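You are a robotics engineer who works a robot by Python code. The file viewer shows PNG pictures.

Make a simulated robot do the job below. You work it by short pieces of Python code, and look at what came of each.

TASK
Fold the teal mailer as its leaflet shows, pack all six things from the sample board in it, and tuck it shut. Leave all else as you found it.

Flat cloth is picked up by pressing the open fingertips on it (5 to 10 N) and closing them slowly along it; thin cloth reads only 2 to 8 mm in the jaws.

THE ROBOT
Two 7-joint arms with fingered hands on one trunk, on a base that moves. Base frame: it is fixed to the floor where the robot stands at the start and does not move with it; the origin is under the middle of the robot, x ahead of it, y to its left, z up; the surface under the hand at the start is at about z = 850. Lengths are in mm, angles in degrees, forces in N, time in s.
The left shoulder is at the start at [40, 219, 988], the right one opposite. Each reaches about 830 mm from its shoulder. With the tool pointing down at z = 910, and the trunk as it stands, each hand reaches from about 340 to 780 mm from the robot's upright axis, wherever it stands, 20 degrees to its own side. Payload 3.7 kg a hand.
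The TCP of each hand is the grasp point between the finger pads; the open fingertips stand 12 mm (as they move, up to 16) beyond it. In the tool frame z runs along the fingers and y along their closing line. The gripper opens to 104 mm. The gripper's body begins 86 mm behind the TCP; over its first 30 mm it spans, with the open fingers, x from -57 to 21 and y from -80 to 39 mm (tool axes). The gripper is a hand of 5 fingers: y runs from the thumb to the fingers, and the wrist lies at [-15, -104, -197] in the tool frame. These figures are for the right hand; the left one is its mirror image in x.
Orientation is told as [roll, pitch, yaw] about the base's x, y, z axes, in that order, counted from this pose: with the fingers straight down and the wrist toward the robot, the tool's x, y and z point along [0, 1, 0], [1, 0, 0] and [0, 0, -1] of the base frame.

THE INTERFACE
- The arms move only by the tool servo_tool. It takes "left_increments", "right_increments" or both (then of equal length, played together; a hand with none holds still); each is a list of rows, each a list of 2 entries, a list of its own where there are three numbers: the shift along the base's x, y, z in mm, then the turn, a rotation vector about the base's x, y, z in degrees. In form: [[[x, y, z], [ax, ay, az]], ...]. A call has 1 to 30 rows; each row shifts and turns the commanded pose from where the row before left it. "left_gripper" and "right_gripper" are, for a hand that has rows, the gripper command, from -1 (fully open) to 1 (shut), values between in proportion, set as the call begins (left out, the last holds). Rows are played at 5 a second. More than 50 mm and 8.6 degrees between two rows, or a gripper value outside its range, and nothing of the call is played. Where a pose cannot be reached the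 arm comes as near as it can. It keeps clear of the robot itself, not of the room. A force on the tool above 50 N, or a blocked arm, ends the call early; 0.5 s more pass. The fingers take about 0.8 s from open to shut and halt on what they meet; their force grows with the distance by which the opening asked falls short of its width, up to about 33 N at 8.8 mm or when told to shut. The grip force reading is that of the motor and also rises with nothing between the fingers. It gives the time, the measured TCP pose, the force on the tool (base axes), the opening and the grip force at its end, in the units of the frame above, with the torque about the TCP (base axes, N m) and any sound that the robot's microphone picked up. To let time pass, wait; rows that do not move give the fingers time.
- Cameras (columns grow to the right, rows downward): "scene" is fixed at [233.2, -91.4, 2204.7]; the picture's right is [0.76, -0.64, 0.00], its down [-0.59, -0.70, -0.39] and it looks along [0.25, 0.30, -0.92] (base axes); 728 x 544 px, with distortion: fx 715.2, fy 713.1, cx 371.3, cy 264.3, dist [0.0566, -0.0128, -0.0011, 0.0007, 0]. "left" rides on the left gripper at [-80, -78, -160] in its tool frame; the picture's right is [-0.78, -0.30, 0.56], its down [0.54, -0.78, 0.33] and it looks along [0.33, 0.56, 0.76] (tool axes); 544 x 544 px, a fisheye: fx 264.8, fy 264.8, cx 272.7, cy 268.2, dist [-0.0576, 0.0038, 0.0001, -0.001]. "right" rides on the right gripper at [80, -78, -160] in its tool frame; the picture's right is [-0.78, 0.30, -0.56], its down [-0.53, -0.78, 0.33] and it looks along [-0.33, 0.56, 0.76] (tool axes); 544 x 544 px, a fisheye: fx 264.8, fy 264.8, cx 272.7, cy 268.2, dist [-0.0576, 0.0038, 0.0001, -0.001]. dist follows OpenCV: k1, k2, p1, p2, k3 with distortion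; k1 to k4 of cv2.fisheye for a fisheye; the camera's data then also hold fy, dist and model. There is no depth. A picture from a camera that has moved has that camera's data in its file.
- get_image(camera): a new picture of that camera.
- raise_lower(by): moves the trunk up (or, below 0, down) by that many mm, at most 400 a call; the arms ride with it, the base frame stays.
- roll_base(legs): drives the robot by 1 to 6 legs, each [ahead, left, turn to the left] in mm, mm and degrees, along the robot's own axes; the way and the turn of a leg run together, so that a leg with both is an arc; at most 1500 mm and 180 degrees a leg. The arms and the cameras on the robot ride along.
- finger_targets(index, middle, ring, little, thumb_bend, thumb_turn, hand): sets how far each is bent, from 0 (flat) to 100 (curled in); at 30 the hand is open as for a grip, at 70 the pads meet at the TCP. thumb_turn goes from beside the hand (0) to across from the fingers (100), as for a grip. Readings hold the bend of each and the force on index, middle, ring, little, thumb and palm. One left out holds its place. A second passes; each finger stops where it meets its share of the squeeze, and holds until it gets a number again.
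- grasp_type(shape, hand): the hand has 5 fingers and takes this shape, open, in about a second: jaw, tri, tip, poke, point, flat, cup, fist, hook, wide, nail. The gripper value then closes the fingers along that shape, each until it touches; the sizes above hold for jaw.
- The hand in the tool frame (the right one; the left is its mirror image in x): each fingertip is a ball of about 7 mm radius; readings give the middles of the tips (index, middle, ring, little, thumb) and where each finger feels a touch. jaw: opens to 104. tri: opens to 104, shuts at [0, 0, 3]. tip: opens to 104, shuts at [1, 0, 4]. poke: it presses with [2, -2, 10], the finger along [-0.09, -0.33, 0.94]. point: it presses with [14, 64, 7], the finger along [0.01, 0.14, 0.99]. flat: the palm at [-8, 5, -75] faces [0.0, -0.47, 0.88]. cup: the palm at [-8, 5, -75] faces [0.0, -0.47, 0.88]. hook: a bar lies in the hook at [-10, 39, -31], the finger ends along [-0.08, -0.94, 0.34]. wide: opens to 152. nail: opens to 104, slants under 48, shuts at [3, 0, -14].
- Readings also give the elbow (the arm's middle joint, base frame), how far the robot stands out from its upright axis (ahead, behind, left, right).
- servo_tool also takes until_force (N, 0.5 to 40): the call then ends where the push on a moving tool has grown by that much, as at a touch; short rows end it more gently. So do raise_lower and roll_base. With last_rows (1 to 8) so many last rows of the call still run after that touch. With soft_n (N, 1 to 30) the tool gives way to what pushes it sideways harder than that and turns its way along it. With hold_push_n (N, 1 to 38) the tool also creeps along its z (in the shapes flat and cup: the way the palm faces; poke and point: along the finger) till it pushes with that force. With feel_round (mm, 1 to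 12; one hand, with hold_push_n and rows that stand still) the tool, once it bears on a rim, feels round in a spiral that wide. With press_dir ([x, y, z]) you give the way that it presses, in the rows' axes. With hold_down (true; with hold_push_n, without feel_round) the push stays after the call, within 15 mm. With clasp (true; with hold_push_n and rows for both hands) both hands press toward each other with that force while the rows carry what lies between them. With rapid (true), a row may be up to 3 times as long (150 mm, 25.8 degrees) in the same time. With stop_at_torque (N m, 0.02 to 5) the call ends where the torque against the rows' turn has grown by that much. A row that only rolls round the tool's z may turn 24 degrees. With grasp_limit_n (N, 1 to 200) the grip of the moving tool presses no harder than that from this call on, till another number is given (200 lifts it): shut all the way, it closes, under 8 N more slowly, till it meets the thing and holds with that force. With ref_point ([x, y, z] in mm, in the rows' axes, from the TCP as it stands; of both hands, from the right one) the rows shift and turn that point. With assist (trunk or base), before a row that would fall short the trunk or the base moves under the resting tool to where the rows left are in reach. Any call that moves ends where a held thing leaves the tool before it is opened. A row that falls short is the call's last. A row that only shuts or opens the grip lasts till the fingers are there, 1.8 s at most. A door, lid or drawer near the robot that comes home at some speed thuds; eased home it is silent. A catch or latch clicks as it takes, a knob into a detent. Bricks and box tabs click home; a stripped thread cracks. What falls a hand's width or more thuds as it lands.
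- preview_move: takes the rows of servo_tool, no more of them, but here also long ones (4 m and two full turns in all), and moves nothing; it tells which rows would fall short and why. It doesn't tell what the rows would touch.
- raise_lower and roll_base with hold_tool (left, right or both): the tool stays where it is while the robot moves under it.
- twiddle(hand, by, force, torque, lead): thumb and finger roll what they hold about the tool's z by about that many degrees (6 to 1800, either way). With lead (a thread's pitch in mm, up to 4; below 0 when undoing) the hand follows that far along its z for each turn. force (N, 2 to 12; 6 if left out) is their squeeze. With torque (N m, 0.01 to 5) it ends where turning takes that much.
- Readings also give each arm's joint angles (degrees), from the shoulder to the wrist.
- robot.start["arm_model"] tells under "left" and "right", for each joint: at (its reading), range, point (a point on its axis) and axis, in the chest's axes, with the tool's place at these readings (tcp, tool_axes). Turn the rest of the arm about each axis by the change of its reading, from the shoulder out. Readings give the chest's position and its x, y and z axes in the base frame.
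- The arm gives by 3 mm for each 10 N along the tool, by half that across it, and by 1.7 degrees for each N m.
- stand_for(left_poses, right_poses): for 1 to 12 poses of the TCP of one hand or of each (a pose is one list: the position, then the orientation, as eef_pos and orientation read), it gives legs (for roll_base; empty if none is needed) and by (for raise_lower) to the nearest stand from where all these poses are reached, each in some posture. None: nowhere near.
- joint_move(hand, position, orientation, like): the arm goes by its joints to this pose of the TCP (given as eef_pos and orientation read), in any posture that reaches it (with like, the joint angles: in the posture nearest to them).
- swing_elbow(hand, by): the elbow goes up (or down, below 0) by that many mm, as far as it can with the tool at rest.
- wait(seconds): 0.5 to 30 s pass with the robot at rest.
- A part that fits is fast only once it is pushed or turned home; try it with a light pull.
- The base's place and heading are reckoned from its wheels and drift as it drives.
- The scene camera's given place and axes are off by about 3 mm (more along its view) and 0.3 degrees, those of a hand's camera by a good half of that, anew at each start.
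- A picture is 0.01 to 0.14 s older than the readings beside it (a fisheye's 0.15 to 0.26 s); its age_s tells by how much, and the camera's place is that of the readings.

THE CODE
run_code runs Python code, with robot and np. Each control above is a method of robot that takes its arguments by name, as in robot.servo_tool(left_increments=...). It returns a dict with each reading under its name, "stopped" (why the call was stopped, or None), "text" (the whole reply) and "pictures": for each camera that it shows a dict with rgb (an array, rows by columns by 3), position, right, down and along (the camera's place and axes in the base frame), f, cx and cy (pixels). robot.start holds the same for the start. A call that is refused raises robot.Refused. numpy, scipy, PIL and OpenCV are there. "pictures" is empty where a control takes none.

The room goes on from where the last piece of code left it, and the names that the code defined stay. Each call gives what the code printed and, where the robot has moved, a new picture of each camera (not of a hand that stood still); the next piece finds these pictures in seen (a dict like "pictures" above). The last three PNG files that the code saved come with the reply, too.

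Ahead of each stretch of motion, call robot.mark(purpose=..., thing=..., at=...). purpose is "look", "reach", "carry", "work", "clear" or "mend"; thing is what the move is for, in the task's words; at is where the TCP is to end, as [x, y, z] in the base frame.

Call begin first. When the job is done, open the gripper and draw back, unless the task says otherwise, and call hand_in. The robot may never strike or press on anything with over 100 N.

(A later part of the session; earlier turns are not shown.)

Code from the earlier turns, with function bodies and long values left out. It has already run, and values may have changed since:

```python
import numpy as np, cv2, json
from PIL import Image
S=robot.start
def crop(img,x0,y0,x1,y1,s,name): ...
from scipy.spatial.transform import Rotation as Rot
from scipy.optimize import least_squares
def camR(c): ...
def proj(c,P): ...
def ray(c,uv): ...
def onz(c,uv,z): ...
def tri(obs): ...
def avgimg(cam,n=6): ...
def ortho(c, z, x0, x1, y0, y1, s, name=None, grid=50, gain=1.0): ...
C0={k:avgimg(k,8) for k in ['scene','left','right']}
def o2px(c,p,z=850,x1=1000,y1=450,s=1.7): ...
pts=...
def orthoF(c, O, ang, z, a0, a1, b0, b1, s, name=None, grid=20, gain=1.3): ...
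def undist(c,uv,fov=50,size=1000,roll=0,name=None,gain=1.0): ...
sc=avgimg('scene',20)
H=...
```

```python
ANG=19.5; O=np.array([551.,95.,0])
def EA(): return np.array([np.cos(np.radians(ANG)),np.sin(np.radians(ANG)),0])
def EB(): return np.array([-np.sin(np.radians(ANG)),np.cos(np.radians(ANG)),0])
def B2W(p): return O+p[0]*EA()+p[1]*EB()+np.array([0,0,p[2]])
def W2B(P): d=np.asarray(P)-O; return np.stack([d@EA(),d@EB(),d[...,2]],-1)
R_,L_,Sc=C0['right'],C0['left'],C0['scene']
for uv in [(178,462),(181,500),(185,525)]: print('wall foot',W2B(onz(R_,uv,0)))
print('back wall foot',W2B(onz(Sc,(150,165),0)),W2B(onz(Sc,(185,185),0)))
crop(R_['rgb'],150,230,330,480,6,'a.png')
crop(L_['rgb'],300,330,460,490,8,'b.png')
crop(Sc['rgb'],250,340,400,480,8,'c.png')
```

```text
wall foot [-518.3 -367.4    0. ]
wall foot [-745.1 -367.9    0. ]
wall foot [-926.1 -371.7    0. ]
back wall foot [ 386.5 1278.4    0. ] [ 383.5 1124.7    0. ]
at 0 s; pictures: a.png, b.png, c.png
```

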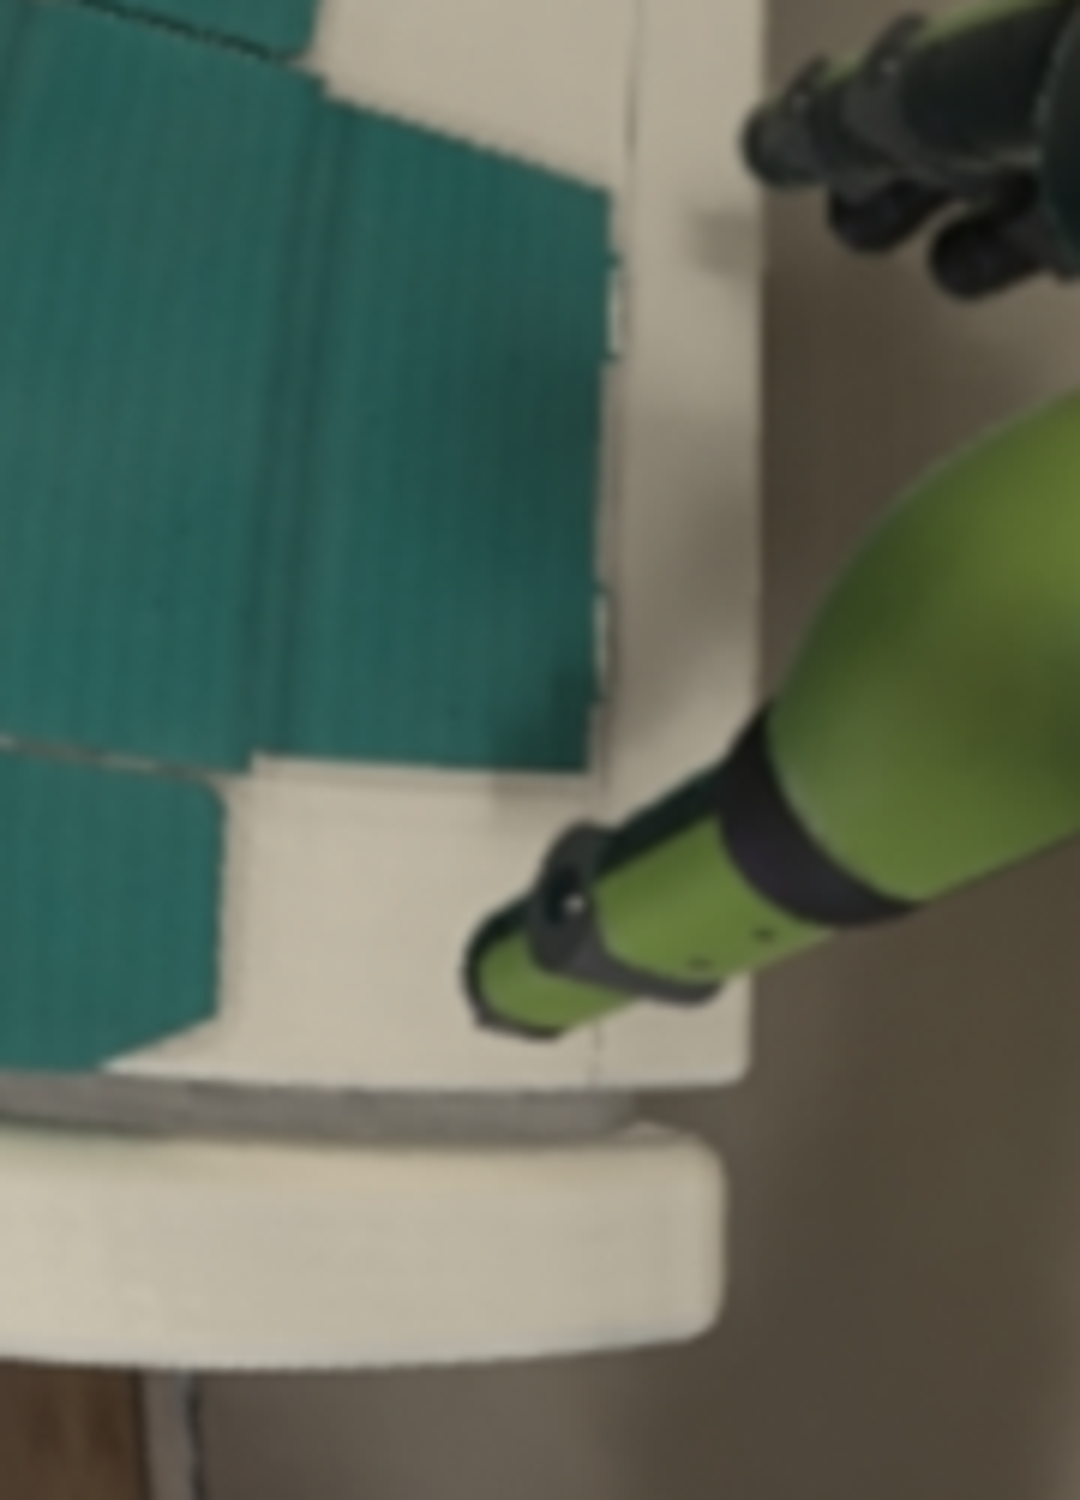

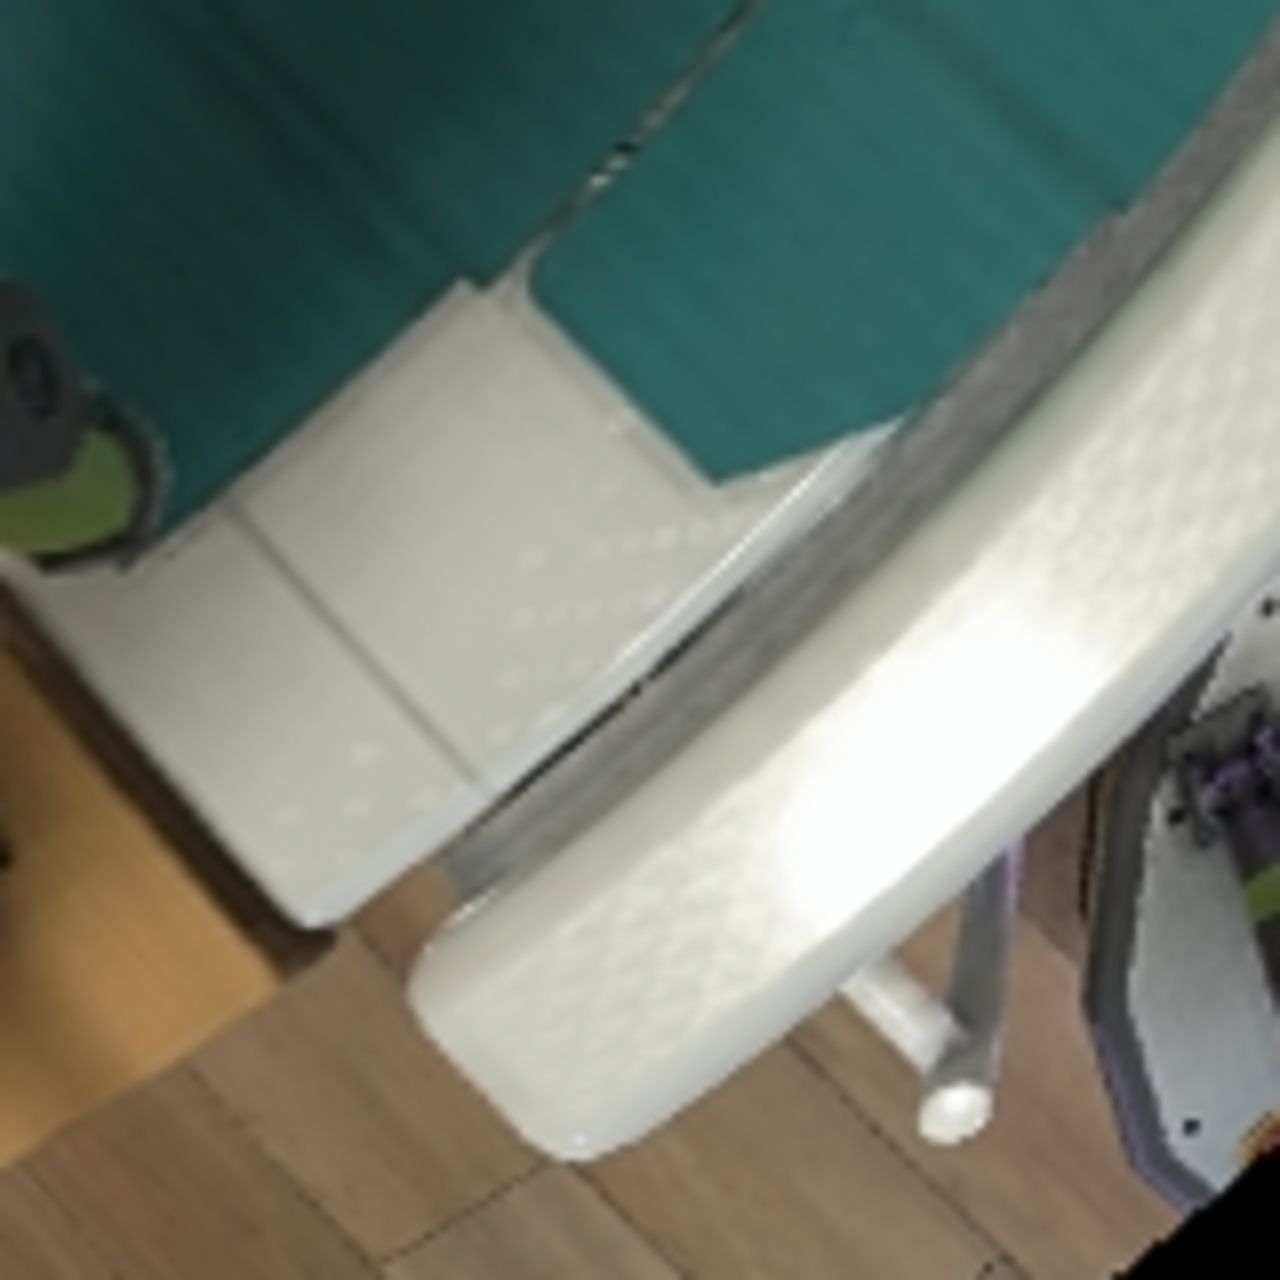

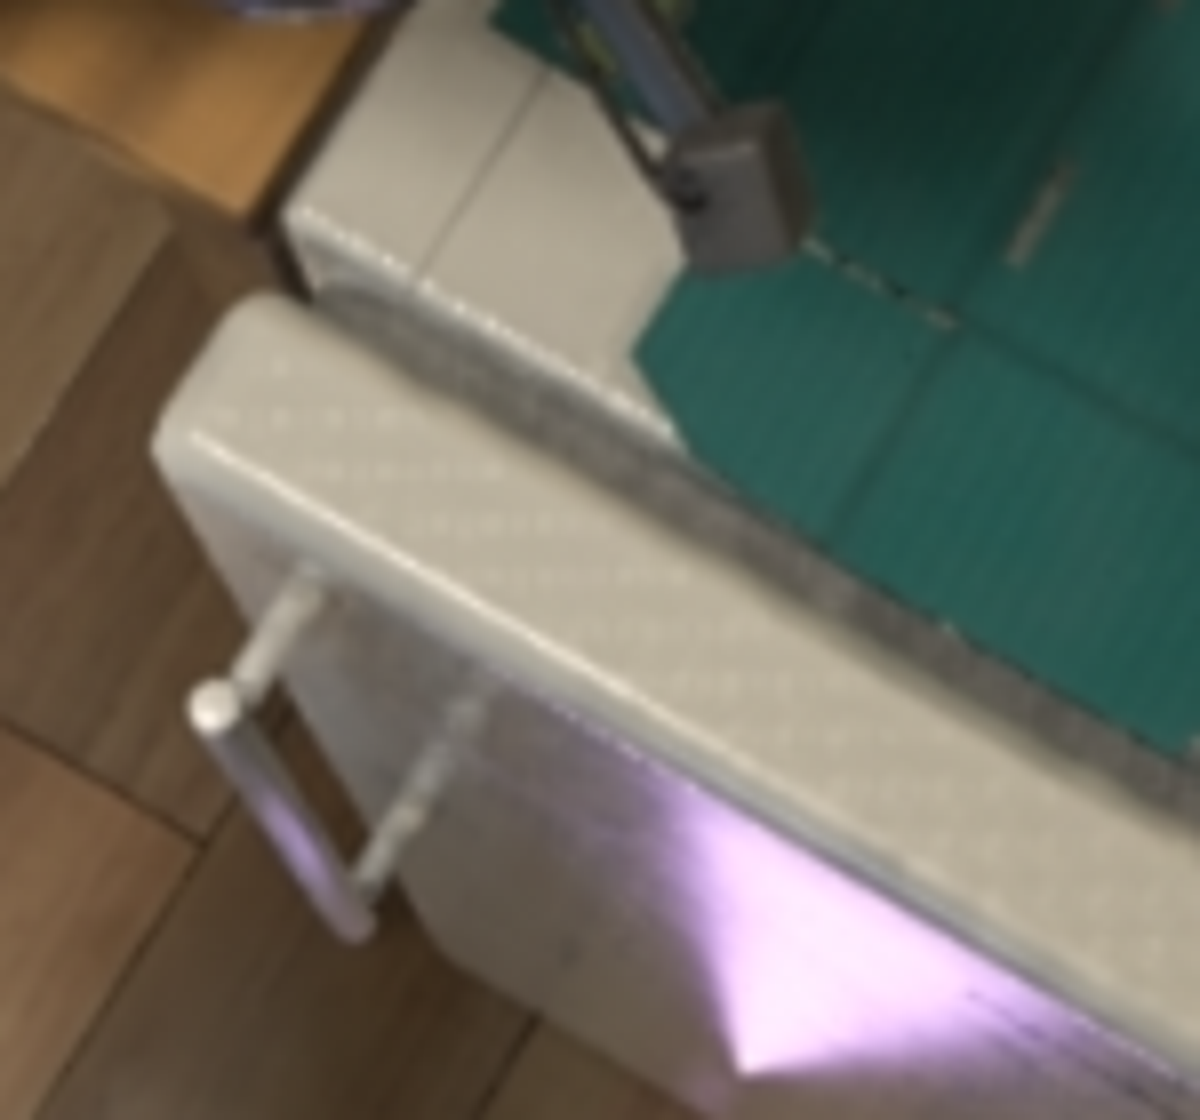

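```python
AM=S['arm_model']
R0=np.array([[0,1,0],[1,0,0],[0,0,-1.]]).T
def ori2R(o): return Rot.from_euler('xyz',o,degrees=True).as_matrix()@R0
def R2ori(R): return Rot.from_matrix(R@R0.T).as_euler('xyz',degrees=True)
def rv(ax,deg): ax=np.asarray(ax,float); return Rot.from_rotvec(ax/np.linalg.norm(ax)*np.radians(deg)).as_matrix()
def fk(h,q,chest=None):
    m=AM[h]; R=np.eye(3); t=np.zeros(3); pts=[]; axs=[]
    for i in range(7):
        p=R@np.array(m['point'][i])+t; ax=R@np.array(m['axis'][i]); pts.append(p); axs.append(ax)
        Ri=rv(ax,q[i]-m['at'][i]); R=Ri@R; t=Ri@(t-p)+p
    P=R@np.array(m['tcp'])+t; Rt=R@np.array(m['tool_axes']).T
    if chest is None: chest=np.array(ST['chest position'])
    return P+chest,Rt,np.array(pts)+chest,np.array(axs)
def ik(h,P,R,q0,chest=None,w=0.02):
    lo,hi=np.array(AM[h]['range']).T
    def f(q):
        p,r,_,_=fk(h,q,chest)
        return np.r_[p-P,Rot.from_matrix(r@R.T).as_rotvec()*300,(q-q0)*w]
    s=least_squares(f,np.clip(q0,lo+0.01,hi-0.01),bounds=(lo,hi))
    return s.x,np.linalg.norm(s.fun[:3]),np.degrees(np.linalg.norm(s.fun[3:6])/300)
ST=S
def Rb(yaw=0,pitch=0,roll=0):
    # box-relative: roll about the fingers' heading, pitch>0 lifts the wrist (tool z swings back to the wrist side), then yaw
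    return rv([0,0,1],ANG+yaw)@rv([0,1,0],pitch)@rv([1,0,0],roll)@R0
for h in ['left','right']:
    print(h,fk(h,S[h+'_joint angles'])[0],S[h+'_eef_pos'])
for dz in [0,100,200]:
    ch=np.array([1.2,0.1,987.5+dz]); print('dz',dz)
    for h,p,y,pt in [('left',(-110,50,860),0,0),('left',(-110,50,860),-30,0),('left',(-110,50,860),-30,20),('left',(250,130,860),0,0),('left',(60,130,1040),0,0),('left',(0,220,860),-90,0),('left',(0,220,860),-60,0),('left',(0,50,865),-45,0),
                ('right',(20,-40,865),0,0),('right',(20,-40,865),45,0),('right',(0,-220,860),60,0),('right',(0,-220,860),90,0),('right',(-50,-140,860),0,0)]:
        q,e,er=ik(h,B2W(p),Rb(y,pt),np.array(S[h+'_joint angles']),ch)
        pts=fk(h,q,ch)[2]
        print(' ',h,p,y,pt,'q',q,'err %.1f %.1f'%(e,er),'elbow',W2B(pts[3]),'wrist',W2B(pts[5]))
```

```text
left [465.9 240.8 986.1] [467.8, 242.9, 984.5]
right [ 575.2 -101.6  972.8] [578.0, -99.4, 971.0]
dz 0
  left (-110, 50, 860) 0 0 q [  86.8   31.5  -72.2  123.5   58.9 -115.    98.5] err 0.0 0.0 elbow [-127.1  334.3  979.7] wrist [-214.3   65.  1057.2]
  left (-110, 50, 860) -30 0 q [  67.2   33.6  -48.6  126.8   52.8 -108.6   58.6] err 0.0 0.0 elbow [-145.1  355.3  895.4] wrist [-192.9  115.2 1057.2]
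  left (-110, 50, 860) -30 20 q [  73.5   28.4  -50.9  109.1   68.4 -115.    55.4] err 0.0 0.0 elbow [-133.1  323.6  920. ] wrist [-129.    78.3 1081. ]
  left (250, 130, 860) 0 0 q [ 90.9  13.8 -55.4  20.1  42.9 -68.   23.7] err 0.1 0.0 elbow [-127.5  239.4 1005.5] wrist [ 145.5  145.1 1057.2]
  left (60, 130, 1040) 0 0 q [  96.1   31.   -48.9   81.2   49.9 -115.    48.1] err 0.0 0.0 elbow [-130.4  336.4 1032.1] wrist [ -44.4  145.  1237.2]
  left (0, 220, 860) -90 0 q [  54.6   47.6  -17.8   89.2   89.6 -104.5  -41. ] err 0.0 0.0 elbow [-186.   440.7  877.7] wrist [  15.   324.4 1057.2]
  left (0, 220, 860) -60 0 q [ 50.1  56.8 -21.  103.6  81.4 -89.9  -9.4] err 0.0 0.0 elbow [-212.6  483.6  888. ] wrist [ -39.2  317.9 1057.2]
  left (0, 50, 865) -45 0 q [ 67.9  35.6 -44.6 102.3  59.3 -90.9  24.4] err 0.0 0.0 elbow [-145.8  366.1  902.1] wrist [ -63.2  134.4 1062.2]
  right (20, -40, 865) 0 0 q [ 70.3  -5.5 -41.5  73.3  27.8 -95.2  28.2] err 0.0 0.0 elbow [-288.9 -185.2  896.9] wrist [ -84.4  -55.  1062.2]
  right (20, -40, 865) 45 0 q [ 72.2  -6.1 -30.4  59.6  50.  -91.1 -22.8] err 0.0 0.0 elbow [-285.7 -186.5  909. ] wrist [ -43.3 -124.4 1062.2]
  right (0, -220, 860) 60 0 q [  78.     6.4  -18.7   41.3   57.6 -100.9  -59.3] err 0.0 0.0 elbow [-302.1 -257.6  941.3] wrist [ -39.3 -317.9 1057.2]
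  right (0, -220, 860) 90 0 q [  92.8   -0.1  -16.7    7.6   54.  -106.1  -98.1] err 17.7 2.4 elbow [-287.8 -225.4 1023.5] wrist [ -11.  -317.  1056.7]
  right (-50, -140, 860) 0 0 q [  61.8   10.8  -34.7   95.6   34.2 -103.6   25. ] err 0.0 0.0 elbow [-335.4 -266.5  854.9] wrist [-154.4 -155.  1057.2]
dz 100
  left (-110, 50, 860) 0 0 q [  63.3   30.3  -68.1  124.8   35.4 -115.    91.8] err 0.0 0.0 elbow [-151.4  337.5  968.2] wrist [-214.3   65.  1057.2]
  left (-110, 50, 860) -30 0 q [ 53.6  37.6 -55.8 128.1  38.4 -96.8  58.1] err 0.0 0.0 elbow [-176.2  384.9  942.8] wrist [-192.8  115.2 1057.2]
  left (-110, 50, 860) -30 20 q [  60.1   30.8  -54.3  111.8   56.5 -106.2   52.7] err 0.0 0.0 elbow [-156.6  343.8  959. ] wrist [-129.    78.3 1081. ]
  left (250, 130, 860) 0 0 q [ 80.3  15.7 -55.9  24.5  41.  -60.5  28.2] err 0.1 0.0 elbow [-128.2  250.4 1047.9] wrist [ 145.6  145.1 1057.2]
  left (60, 130, 1040) 0 0 q [  81.2   35.9  -47.7   93.6   46.3 -109.9   53.8] err 0.0 0.0 elbow [-133.7  362.5 1061.6] wrist [ -44.3  145.  1237.2]
  left (0, 220, 860) -90 0 q [ 40.6  49.2 -19.   90.3  87.1 -92.7 -48.8] err 0.0 0.0 elbow [-218.4  458.5  940.2] wrist [  15.   324.4 1057.2]
  left (0, 220, 860) -60 0 q [ 36.9  61.2 -26.6 104.8  79.1 -72.3 -13.4] err 0.0 0.0 elbow [-245.4  508.2  971.3] wrist [ -39.2  317.9 1057.2]
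  left (0, 50, 865) -45 0 q [ 56.6  38.4 -49.3 103.8  52.2 -78.7  24.5] err 0.0 0.0 elbow [-169.4  387.3  957.9] wrist [ -63.2  134.4 1062.2]
  right (20, -40, 865) 0 0 q [ 59.5  -2.8 -46.4  74.9  23.6 -85.6  29.5] err 0.0 0.0 elbow [-313.9 -191.3  940.2] wrist [ -84.4  -55.  1062.2]
  right (20, -40, 865) 45 0 q [ 61.6  -3.8 -34.6  61.5  48.5 -82.1 -26. ] err 0.0 0.0 elbow [-307.3 -190.7  952.7] wrist [ -43.3 -124.4 1062.2]
  right (0, -220, 860) 60 0 q [ 67.4   7.2 -20.2  43.4  57.2 -93.3 -64.2] err 0.0 0.0 elbow [-317.  -256.9  984.6] wrist [ -39.3 -317.8 1057.2]
  right (0, -220, 860) 90 0 q [  83.7   -0.2  -17.     7.6   52.5  -99.  -103.6] err 15.4 2.2 elbow [-286.2 -225.6 1073. ] wrist [  -7.8 -317.4 1059.5]
  right (-50, -140, 860) 0 0 q [ 50.4  14.4 -39.4  96.8  29.6 -91.6  25.4] err 0.0 0.0 elbow [-374.7 -272.   902.5] wrist [-154.4 -155.  1057.2]
dz 200
  left (-110, 50, 860) 0 0 q [  45.3   29.8  -67.6  119.3   16.6 -105.6   86.2] err 0.0 0.0 elbow [-197.9  351.2  994.3] wrist [-214.3   65.  1057.2]
  left (-110, 50, 860) -30 0 q [ 42.   39.2 -62.5 122.5  24.6 -83.1  58.3] err 0.0 0.0 elbow [-209.8  403.3 1004.2] wrist [-192.8  115.2 1057.2]
  left (-110, 50, 860) -30 20 q [ 49.9  32.2 -60.1 108.2  46.1 -93.8  50.4] err 0.0 0.0 elbow [-183.2  359.7 1017.6] wrist [-129.    78.3 1081. ]
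  left (250, 130, 860) 0 0 q [ 75.4   8.9 -56.7   7.8  42.9 -44.4  24.3] err 5.1 0.5 elbow [-139.5  214.6 1119.8] wrist [ 139.   146.7 1057.3]
  left (60, 130, 1040) 0 0 q [  67.9   39.3  -49.4   99.7   40.7 -101.1   58.1] err 0.0 0.0 elbow [-150.5  384.6 1105.1] wrist [ -44.3  145.  1237.2]
  left (0, 220, 860) -90 0 q [ 31.7  47.9 -22.9  85.3  84.7 -81.2 -58.2] err 0.0 0.0 elbow [-241.2  460.6 1012.8] wrist [  15.   324.4 1057.2]
  left (0, 220, 860) -60 0 q [ 30.1  61.1 -36.   99.8  76.2 -56.4 -18.3] err 0.0 0.0 elbow [-259.7  511.6 1055.6] wrist [ -39.2  317.9 1057.2]
  left (0, 50, 865) -45 0 q [ 47.5  38.5 -54.5  99.1  44.7 -65.4  24. ] err 0.0 0.0 elbow [-192.2  395.1 1023.1] wrist [ -63.2  134.4 1062.2]
  right (20, -40, 865) 0 0 q [ 51.1  -1.8 -50.3  69.7  19.2 -73.1  30.2] err 0.0 0.0 elbow [-338.8 -187.3  999.8] wrist [ -84.4  -55.  1062.2]
  right (20, -40, 865) 45 0 q [ 53.9  -3.8 -37.   55.5  47.2 -71.  -32.6] err 0.0 0.0 elbow [-326.9 -183.2 1015.3] wrist [ -43.3 -124.4 1062.2]
  right (0, -220, 860) 60 0 q [ 62.    5.4 -19.9  33.8  55.5 -83.1 -74.2] err 0.0 0.0 elbow [-323.4 -244.2 1056.6] wrist [ -39.4 -317.8 1057.3]
  right (0, -220, 860) 90 0 q [  74.8   -0.   -19.4    7.6   53.9  -90.4 -108.9] err 23.4 3.3 elbow [-292.  -223.4 1123.7] wrist [ -18.9 -313.2 1064.6]
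  right (-50, -140, 860) 0 0 q [ 41.6  16.3 -44.1  91.8  24.8 -77.4  25.6] err 0.0 0.0 elbow [-409.3 -269.2  967.2] wrist [-154.4 -155.  1057.2]
at 0 s; pictures: none, as the robot has not moved
```

```python
from scipy.spatial.transform import Slerp
LOG=[]
def upd(r,show=True,hands=('left','right')):
    global ST
    ST={**ST,**{k:v for k,v in r.items() if k!='pictures'}}; LOG.append({k:v for k,v in r.items() if k!='pictures'})
    if show: rep(hands,r)
    return r
def pose(h): return np.array(ST[h+'_eef_pos'],float),ori2R(ST[h+'_orientation'])
def dirB(v): v=np.asarray(v,float); return np.array([v@EA(),v@EB(),v[2]])
def tipsB(h):
    P,R=pose(h); return W2B(P+np.array(ST[h+'_fingertips'])@R.T)
STD=('time','left_','right_','trunk travel','robot x','stands out','chest ')
def rep(hands=('left','right'),r=None):
    r=r or ST
    print('t',r.get('time'),'stopped:',r.get('stopped'))
    for l in r.get('text','').split('\n'):
        if l and (not l.startswith(STD) or 'touch' in l or 'mean' in l): print('   |',l)
    for h in hands:
        P,R=pose(h); o=Rot.from_matrix(rv([0,0,1],-ANG)@R@R0.T).as_euler('xyz',degrees=True)
        print(' ',h,'tcpB',W2B(P),'rpyB',o,'F',dirB(ST[h+'_force']),'w',ST[h+'_grip_width'],'ff',ST[h+'_finger forces'],'elbowB',W2B(ST[h+'_elbow']))
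def dense(ps,smooth=0):
    # ps: list of (P,R); corners rounded by Chaikin cuts of at most `smooth` mm
    def mid(a,b,t): return (a[0]+(b[0]-a[0])*t, Rot.from_rotvec(Rot.from_matrix(b[1]@a[1].T).as_rotvec()*t).as_matrix()@a[1])
    s=smooth
    for it in range(3 if smooth else 0):
        out=[ps[0]]
        for i in range(1,len(ps)-1):
            d0=np.linalg.norm(ps[i][0]-ps[i-1][0])+1e-6; d1=np.linalg.norm(ps[i][0]-ps[i+1][0])+1e-6
            out+= [mid(ps[i],ps[i-1],min(0.3,s/d0)),mid(ps[i],ps[i+1],min(0.3,s/d1))]
        ps=out+[ps[-1]]; s/=2.5
    return ps,mid
def plan(h,wps,step,rstep,smooth,start=None):
    ps,mid=dense([start or pose(h)]+list(wps),smooth)
    c=[max(np.linalg.norm(b[0]-a[0])/step,np.degrees(Rot.from_matrix(b[1]@a[1].T).magnitude())/rstep,1e-6) for a,b in zip(ps,ps[1:])]
    cs=np.r_[0,np.cumsum(c)]
    def at(u):
        s=u*cs[-1]; i=min(np.searchsorted(cs,s,side='right')-1,len(c)-1); return mid(ps[i],ps[i+1],min(1,(s-cs[i])/c[i]))
    return at,cs[-1]
def torows(seq): return [[[float(x) for x in b[0]-a[0]],[float(x) for x in np.degrees(Rot.from_matrix(b[1]@a[1].T).as_rotvec())]] for a,b in zip(seq,seq[1:])]
def mkrows(L=None,R=None,step=36,rstep=7,smooth=25,ease=True,n=None,tail=0):
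    pl={h:plan(h,w,step,rstep,smooth) for h,w in (('left',L),('right',R)) if w is not None}
    N=n or max(1,int(np.ceil(max(p[1] for p in pl.values()))))
    w=np.ones(N)
    if ease and N>=3: w=np.r_[0.5,np.ones(N-1),0.5]
    u=np.r_[0,np.cumsum(w)]/w.sum()
    seqs={h:[p[0](x) for x in u] for h,p in pl.items()}
    return {h+'_increments':torows(s)+[[[0,0,0],[0,0,0]]]*tail for h,s in seqs.items()},seqs
def go(L=None,R=None,step=36,rstep=7,smooth=25,ease=True,n=None,tail=0,preview=False,show=True,**kw):
    rows,seqs=mkrows(L,R,step,rstep,smooth,ease,n,tail)
    if preview:
        r=robot.preview_move(**rows); print(len(list(rows.values())[0]),'rows;',r['text']); return seqs
    return upd(robot.servo_tool(**rows,**kw),show,[k[:-11] for k in rows])
def PB(p,yaw=0,pitch=0,roll=0,off=(0,0,0)):
    R=Rb(yaw,pitch,roll); return (B2W(p)-R@np.array(off,float),R)
def mark(purpose,thing,P): robot.mark(purpose=purpose,thing=thing,at=[float(round(x,1)) for x in (P[0] if isinstance(P,tuple) else P)])
def gv(width): return float(np.clip(1-2*width/104,-1,1))
def camB(h,ps): return W2B(ps[0]+ps[1]@np.array([80 if h=='right' else -80,-78,-160]))
rep()
pL=PB((-125,68,885),-10); pR=PB((8,-50,880),45)
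print(camB('left',pL),camB('right',pR))
s=go([pL],[pR],preview=True)
# thumb / index outline from the hand camera
def toolview(c,ps,x,name,s=5,y0=-130,y1=130,z0=-150,z1=30):
    ys=y0+np.arange((y1-y0)*s)/s; zs=z0+np.arange((z1-z0)*s)/s
    Y,Z=np.meshgrid(ys,zs); P=np.stack([np.full_like(Y,x),Y,Z],-1)@ps[1].T+ps[0]
    uv=proj(c,P).astype(np.float32); im=cv2.remap(c['rgb'],uv[...,0],uv[...,1],cv2.INTER_CUBIC)
    im=np.clip(im*1.5,0,255).astype(np.uint8)
    for y in range(y0//20*20+20,y1,20):
        cv2.putText(im,str(y),(int((y-y0)*s)-10,12),0,0.4,(255,255,0),1)
        for z in range(z0//20*20+20,z1,20): cv2.drawMarker(im,(int((y-y0)*s),int((z-z0)*s)),(255,0,0),0,5,1)
    for z in range(z0//20*20+20,z1,20): cv2.putText(im,str(z),(2,int((z-z0)*s)+4),0,0.4,(255,255,0),1)
    if name: Image.fromarray(im).save(name)
    return im
toolview(C0['right'],pose('right'),3,'a.png');
```

```text
t 0.0 stopped: None
  left tcpB [-29.1 167.2 984.5] rpyB [ -0.1   0.1 -19.5] F [-0.7  1.1  0.8] w 103.7 ff [0.0, 0.0, 0.1, 0.1, 0.0, 0.0] elbowB [-152.4  417.3  969.3]
  right tcpB [ -39.4 -192.3  971. ] rpyB [ -0.1   0.1 -19.4] F [0.1 0.6 0.1] w 103.6 ff [0.0, 0.0, 0.1, 0.0, 0.0, 0.0] elbowB [-302.8 -269.6  940.8]
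[-215.7    2.8 1045. ] [-103.7  -48.6 1040. ]
11 rows; every row is in reach
left fingertips at the last pose, as now bent (base frame): [[469.0, 119.0, 883.0], [467.0, 136.0, 882.0], [465.0, 153.0, 886.0], [460.0, 168.0, 905.0], [352.0, 106.0, 883.0]]
right fingertips at the last pose, as now bent (base frame): [[594.0, 104.0, 878.0], [610.0, 97.0, 877.0], [625.0, 90.0, 881.0], [638.0, 82.0, 900.0], [549.0, -4.0, 878.0]]
at 0 s; pictures: scene, a.png
```

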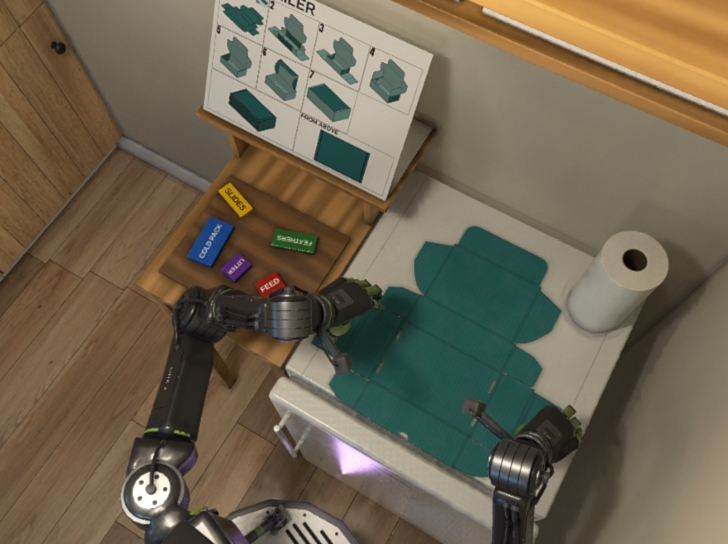

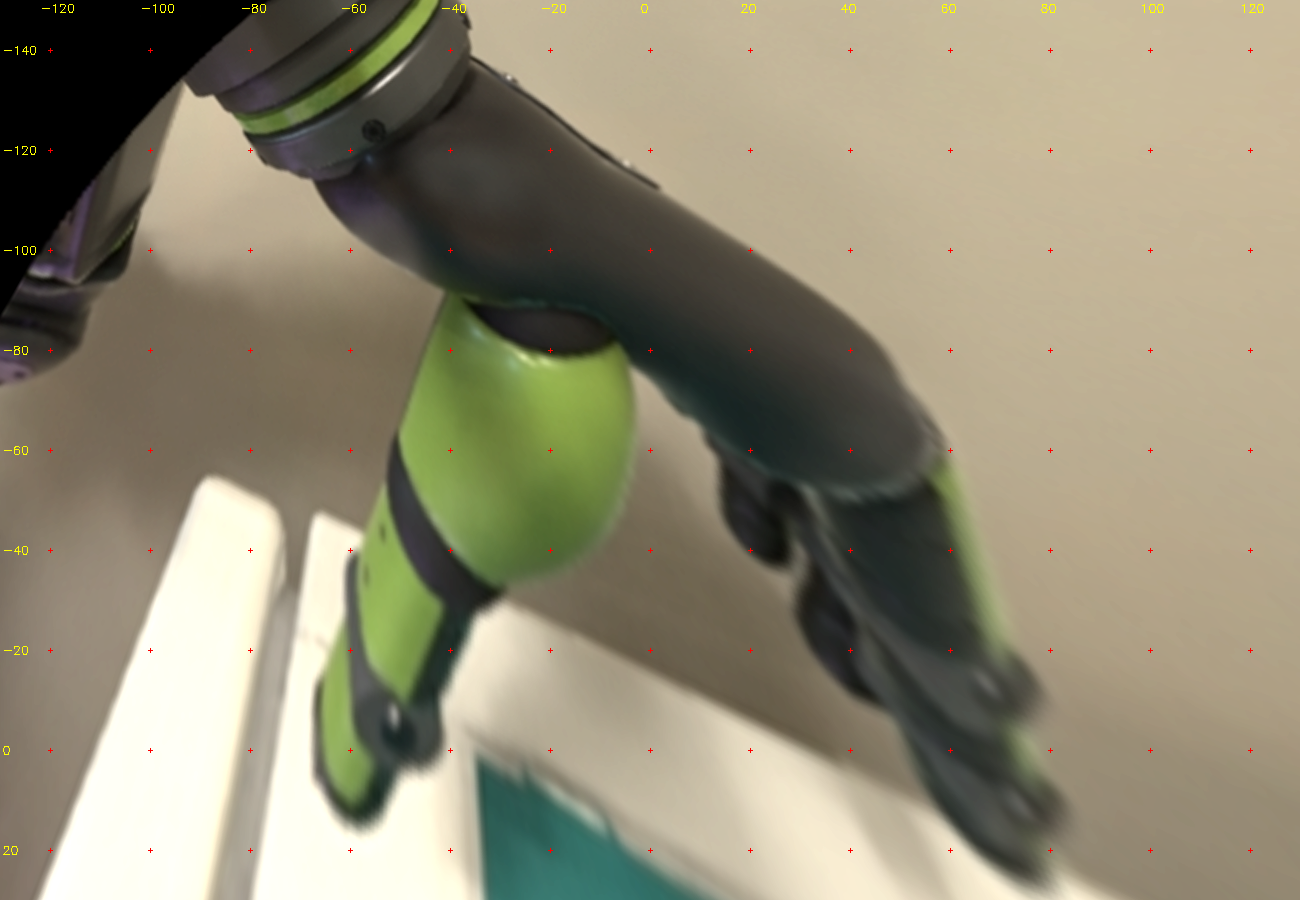

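```python
pL=PB((-125,68,890),-10); pR=PB((8,-50,880),45)
mark('reach','teal mailer',pL)
upd(robot.raise_lower(by=130,hold_tool='both'))
upd(robot.grasp_type(shape='nail',hand='left'),False)
print(ST['left_fingertips'],ST['left_bend'])
go([pL],[pR],left_gripper=gv(40),right_gripper=gv(62))
print(ST['left_fingertips'],ST['left_bend'])
print(ST['right_fingertips'],ST['right_bend'])
print(tipsB('left'),tipsB('right'))
print(LOG[-1]['text'])
```

```text
t 2.6 stopped: None
  left tcpB [-27.2 166.  983.7] rpyB [ -0.1   0.2 -19.5] F [ 0.   0.4 -0.2] w 103.7 ff [0.0, 0.0, 0.2, 0.1, 0.1, 0.0] elbowB [-188.2  458.7 1028.5]
  right tcpB [ -39.3 -193.9  969.3] rpyB [ -0.1   0.1 -19.4] F [-0.   0.2 -1. ] w 103.6 ff [0.0, 0.1, 0.0, 0.0, 0.1, 0.1] elbowB [-344.8 -277.3  978.8]
[[0.4, 58.6, 1.6], [9.5, -2.7, -42.0], [24.8, -6.9, -52.7], [36.3, -8.7, -57.0], [0.1, -59.2, 1.8]] [31.0, 90.0, 93.0, 93.0, 33.0, 97.0]
t 7.0 stopped: None
   | left joints allow a turn about the tool's z of: [260.0, -70.0]
   | right joints allow a turn about the tool's z of: [110.0, -40.0]
  left tcpB [-127.1   68.2  892.7] rpyB [-0.1 -0.1 -9.9] F [-0.5  0.6 -0.6] w 39.9 ff [0.0, 0.0, 0.0, 0.0, 0.0, 0.0] elbowB [-151.6  373.1 1016.8]
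  right tcpB [  8.  -50.9 882.8] rpyB [ 0.1 -0.1 44.7] F [-0.1  0.   0.2] w 62.2 ff [0.0, 0.1, 0.1, 0.0, 0.0, 0.0] elbowB [-315.3 -227.1  981.1]
[[-1.7, 26.3, -12.8], [9.3, -3.5, -47.5], [25.2, -6.3, -56.3], [36.4, -8.7, -62.3], [-1.6, -27.6, -14.2]] [64.0, 93.0, 95.0, 96.0, 43.0, 100.0]
[[5.4, 38.3, 3.4], [-11.8, 39.0, 4.1], [-27.4, 38.9, -0.4], [-43.3, 40.9, -11.9], [0.6, -39.6, 3.8]] [46.0, 46.0, 46.0, 46.0, 47.0, 99.0]
[[-101.5   62.1  905.5]
 [-129.    78.1  940.2]
 [-129.1   94.3  948.9]
 [-129.5  105.7  954.9]
 [-154.6   71.4  906.9]] [[ 31.4 -20.1 879.5]
 [ 44.  -31.8 878.7]
 [ 54.9 -43.  883.2]
 [ 67.5 -52.9 894.7]
 [-20.6 -78.3 878.9]]
time: 7.0
left_eef_pos: [408.4, 116.9, 892.7]
left_orientation: [-0.1, -0.1, 9.6]
left_force: [-0.7, 0.4, -0.6]
left_moment: [-0.02, -0.01, -0.01]
left_grip_width: 39.9
left_grip_force: 0.1
left_shape: nail
left_bend: [64.0, 93.0, 95.0, 96.0, 43.0, 100.0]
left_finger forces: [0.0, 0.0, 0.0, 0.0, 0.0, 0.0]
left_fingertips: [[-1.7, 26.3, -12.8], [9.3, -3.5, -47.5], [25.2, -6.3, -56.3], [36.4, -8.7, -62.3], [-1.6, -27.6, -14.2]]
left_joint angles: [66.2, 37.2, -71.3, 132.5, 39.5, -108.3, 88.7]
left_elbow: [283.6, 396.1, 1016.8]
right_eef_pos: [575.5, 49.7, 882.8]
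right_orientation: [0.1, -0.1, 64.2]
right_force: [-0.1, 0.0, 0.2]
right_moment: [0.06, -0.01, 0.0]
right_grip_width: 62.2
right_grip_force: 0.1
right_shape: jaw
right_bend: [46.0, 46.0, 46.0, 46.0, 47.0, 99.0]
right_finger forces: [0.0, 0.1, 0.1, 0.0, 0.0, 0.0]
right_fingertips: [[5.4, 38.3, 3.4], [-11.8, 39.0, 4.1], [-27.4, 38.9, -0.4], [-43.3, 40.9, -11.9], [0.6, -39.6, 3.8]]
right_joint angles: [61.7, 3.5, -43.5, 67.5, 56.7, -78.4, -21.2]
right_elbow: [329.6, -224.3, 981.1]
left joints allow a turn about the tool's z of: [260.0, -70.0]
right joints allow a turn about the tool's z of: [110.0, -40.0]
trunk travel left (down, up): [-355.0, 116.0]
robot x, y, heading: [-0.1, -2.0, -0.3]
stands out: [643.0, 370.0, 467.0, 300.0]
chest position: [3.0, 1.6, 1116.8]
chest axes: [[1.0, 0.0, -0.0024], [0.0, 1.0, -0.0008], [0.0024, 0.0008, 1.0]]
at 7 s; pictures: scene, right, left
```

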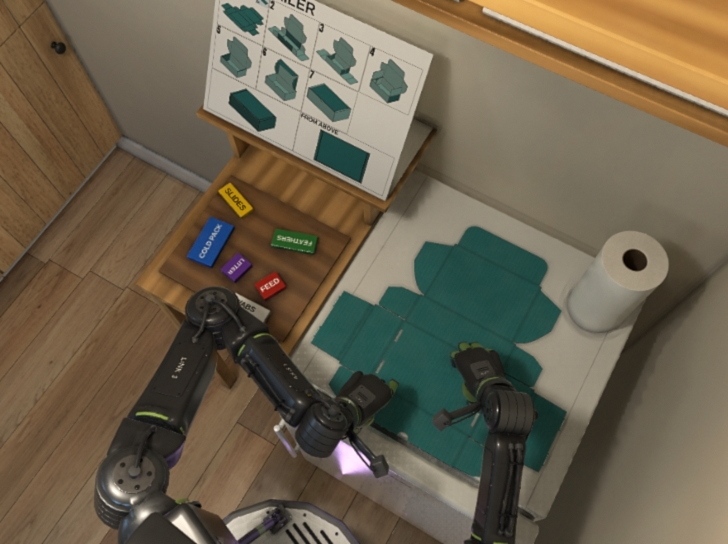

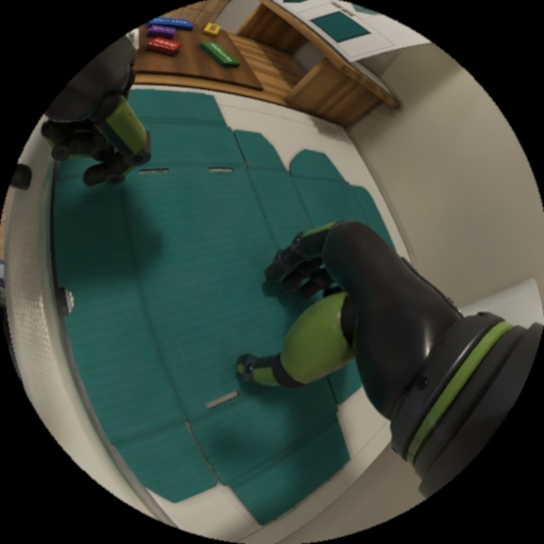

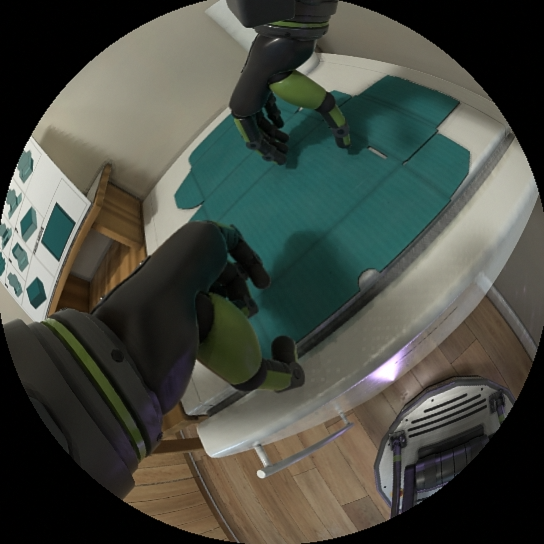

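```python
C1={k:avgimg(k,8) for k in ['scene','left','right']}
undist(C1['right'],(85,140),50,1100,name='a.png',gain=2.2)
undist(C1['left'],(280,320),55,1100,name='b.png',gain=2.0)
undist(C1['left'],(290,110),55,1000,name='c.png',gain=1.8)
```

```text
at 7 s; pictures: a.png, b.png, c.png
```

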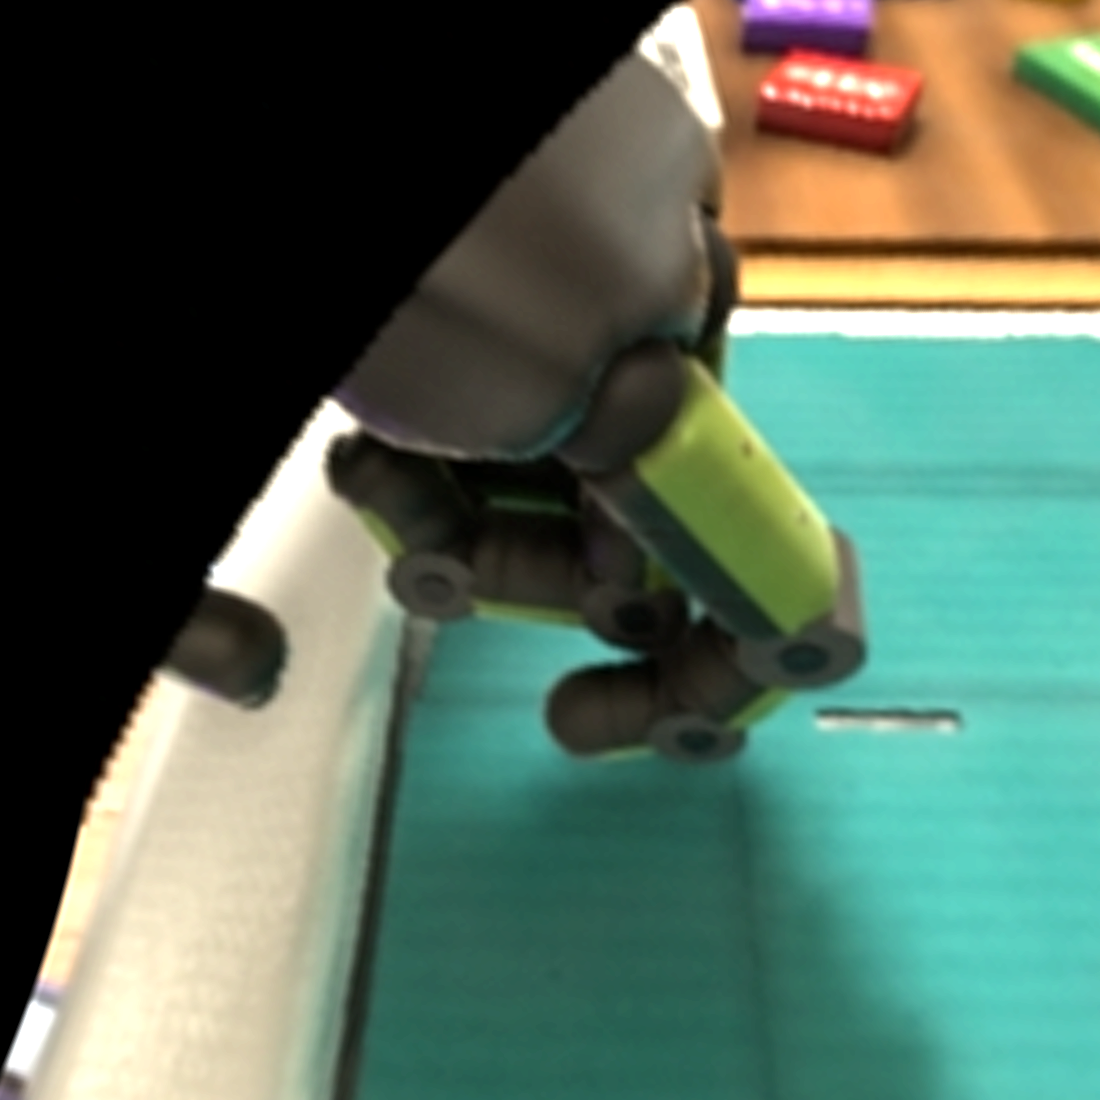

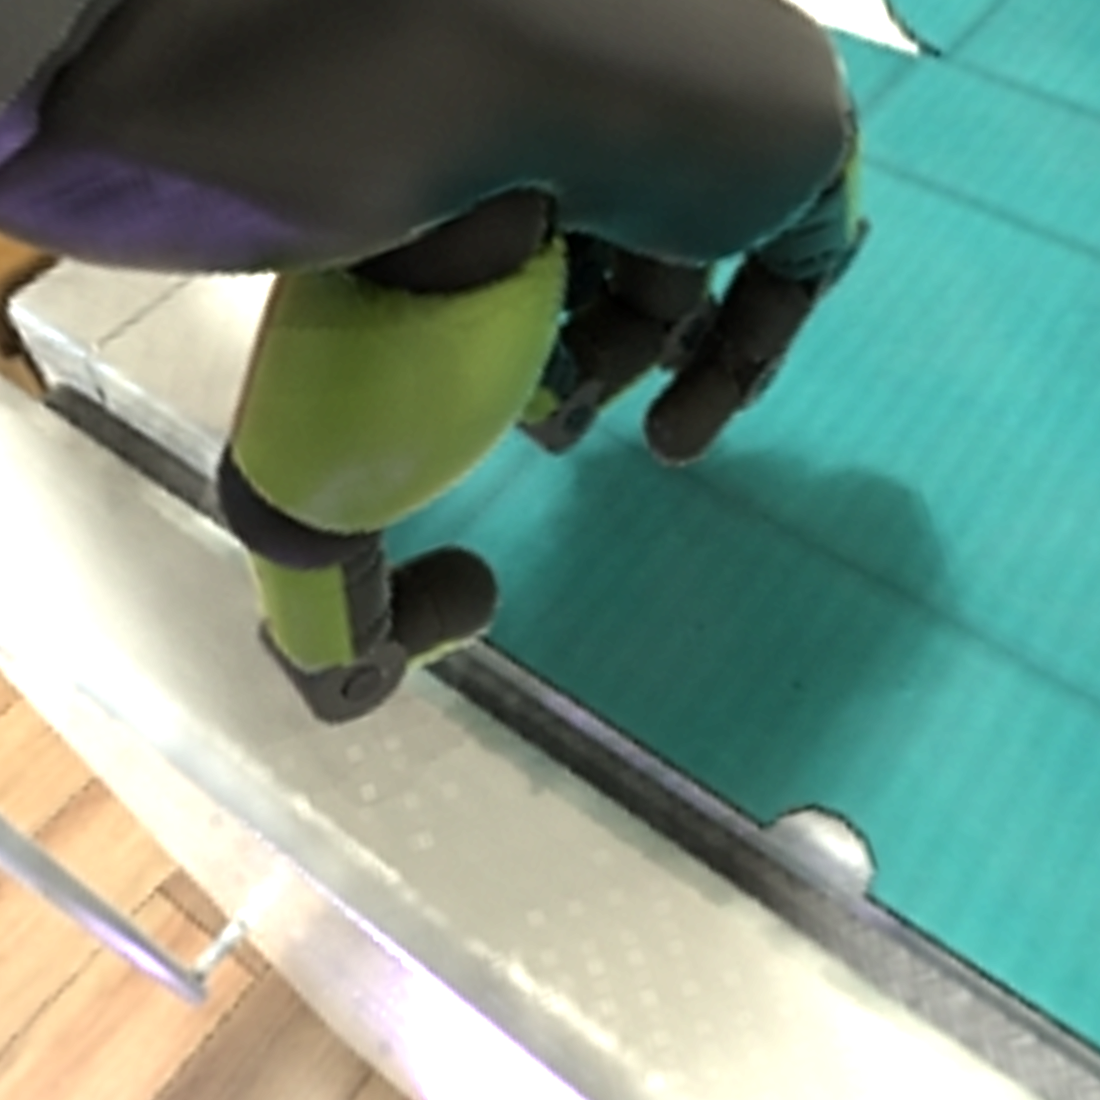

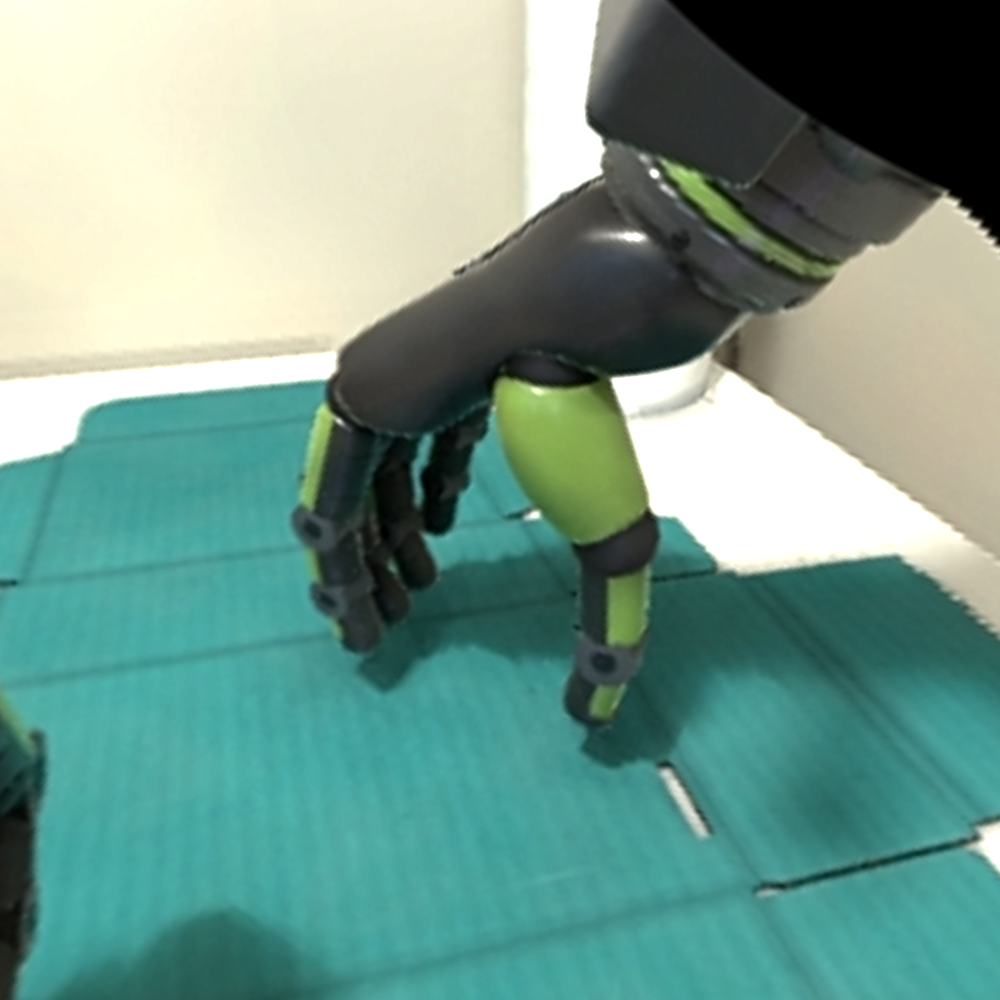

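```python
def und2px(c,uv,fov,size,p,roll=0):
    v=ray(c,uv); up=np.array([0,0,1.]); r=np.cross(v,up); r/=np.linalg.norm(r); d=np.cross(v,r)
    t=np.tan(np.radians(fov/2)); X=-t+2*t*p[0]/(size-1); Y=-t+2*t*p[1]/(size-1)
    return proj(c,c['position']+1000*(v+X*r+Y*d))
def ontool(c,uv,ps,x):
    o=ps[1].T@(c['position']-ps[0]); v=ps[1].T@ray(c,uv); return o+v*(x-o[0])/v[0]
pl=pose('left'); pr=pose('right')
fL=lambda p:und2px(C1['left'],(280,320),55,1100,p); fR=lambda p:und2px(C1['right'],(85,140),50,1100,p); fC=lambda p:und2px(C1['left'],(290,110),55,1000,p)
print('thumb IP',ontool(C1['left'],fL((362,685)),pl,-11),'tip',ontool(C1['left'],fL((452,592)),pl,-1.6),'MCP',ontool(C1['left'],fL((305,520)),pl,-3))
print('index tip',ontool(C1['right'],fR((592,710)),pl,-1.7),'DIP',ontool(C1['right'],fR((698,738)),pl,-11),'PIP',ontool(C1['right'],fR((803,657)),pl,-13),'MCP',ontool(C1['right'],fR((630,410)),pl,-8))
print('mid DIP',ontool(C1['right'],fR((432,587)),pl,1),'PIP',ontool(C1['right'],fR((632,616)),pl,1))
for n,p,x in [('tip',(362,630),5.4),('DIP',(326,601),13),('PIP',(311,529),14),('MCP',(355,405),8),('ttip',(590,703),0.6),('IP',(603,662),10),('tMCP',(615,540),0),('tCMC',(550,380),0)]:
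    print('jaw62',n,ontool(C1['left'],fC(p),pr,x))
for k in ['left','right']: orthoF(C1[k],O,ANG,851,-200,-80,-120,120,5,k+'_o.png',gain=1.3)
orthoF(C0['left'],O,ANG,851,-200,-80,-120,120,5,'a.png',gain=1.0);
```

```text
thumb IP [-11.  -48.7 -21.1] tip [ -1.6 -24.6  -9.5] MCP [ -3.  -45.9 -51.8]
index tip [ -1.7  27.7 -12.8] DIP [-11.   43.7 -21.9] PIP [-13.   54.9 -43.1] MCP [ -8.   31.6 -73. ]
mid DIP [  1.    3.6 -31.2] PIP [  1.   32.4 -31.2]
jaw62 tip [ 5.4 36.5  4.5]
jaw62 DIP [13.  43.2 -8.4]
jaw62 PIP [ 14.   45.4 -33.2]
jaw62 MCP [  8.   30.7 -72.6]
jaw62 ttip [  0.6 -39.3   4.9]
jaw62 IP [ 10.  -46.2 -18.2]
jaw62 tMCP [ -0.  -43.2 -48.5]
jaw62 tCMC [  0.  -23.6 -87.5]
at 7 s; pictures: left_o.png, right_o.png, a.png
```

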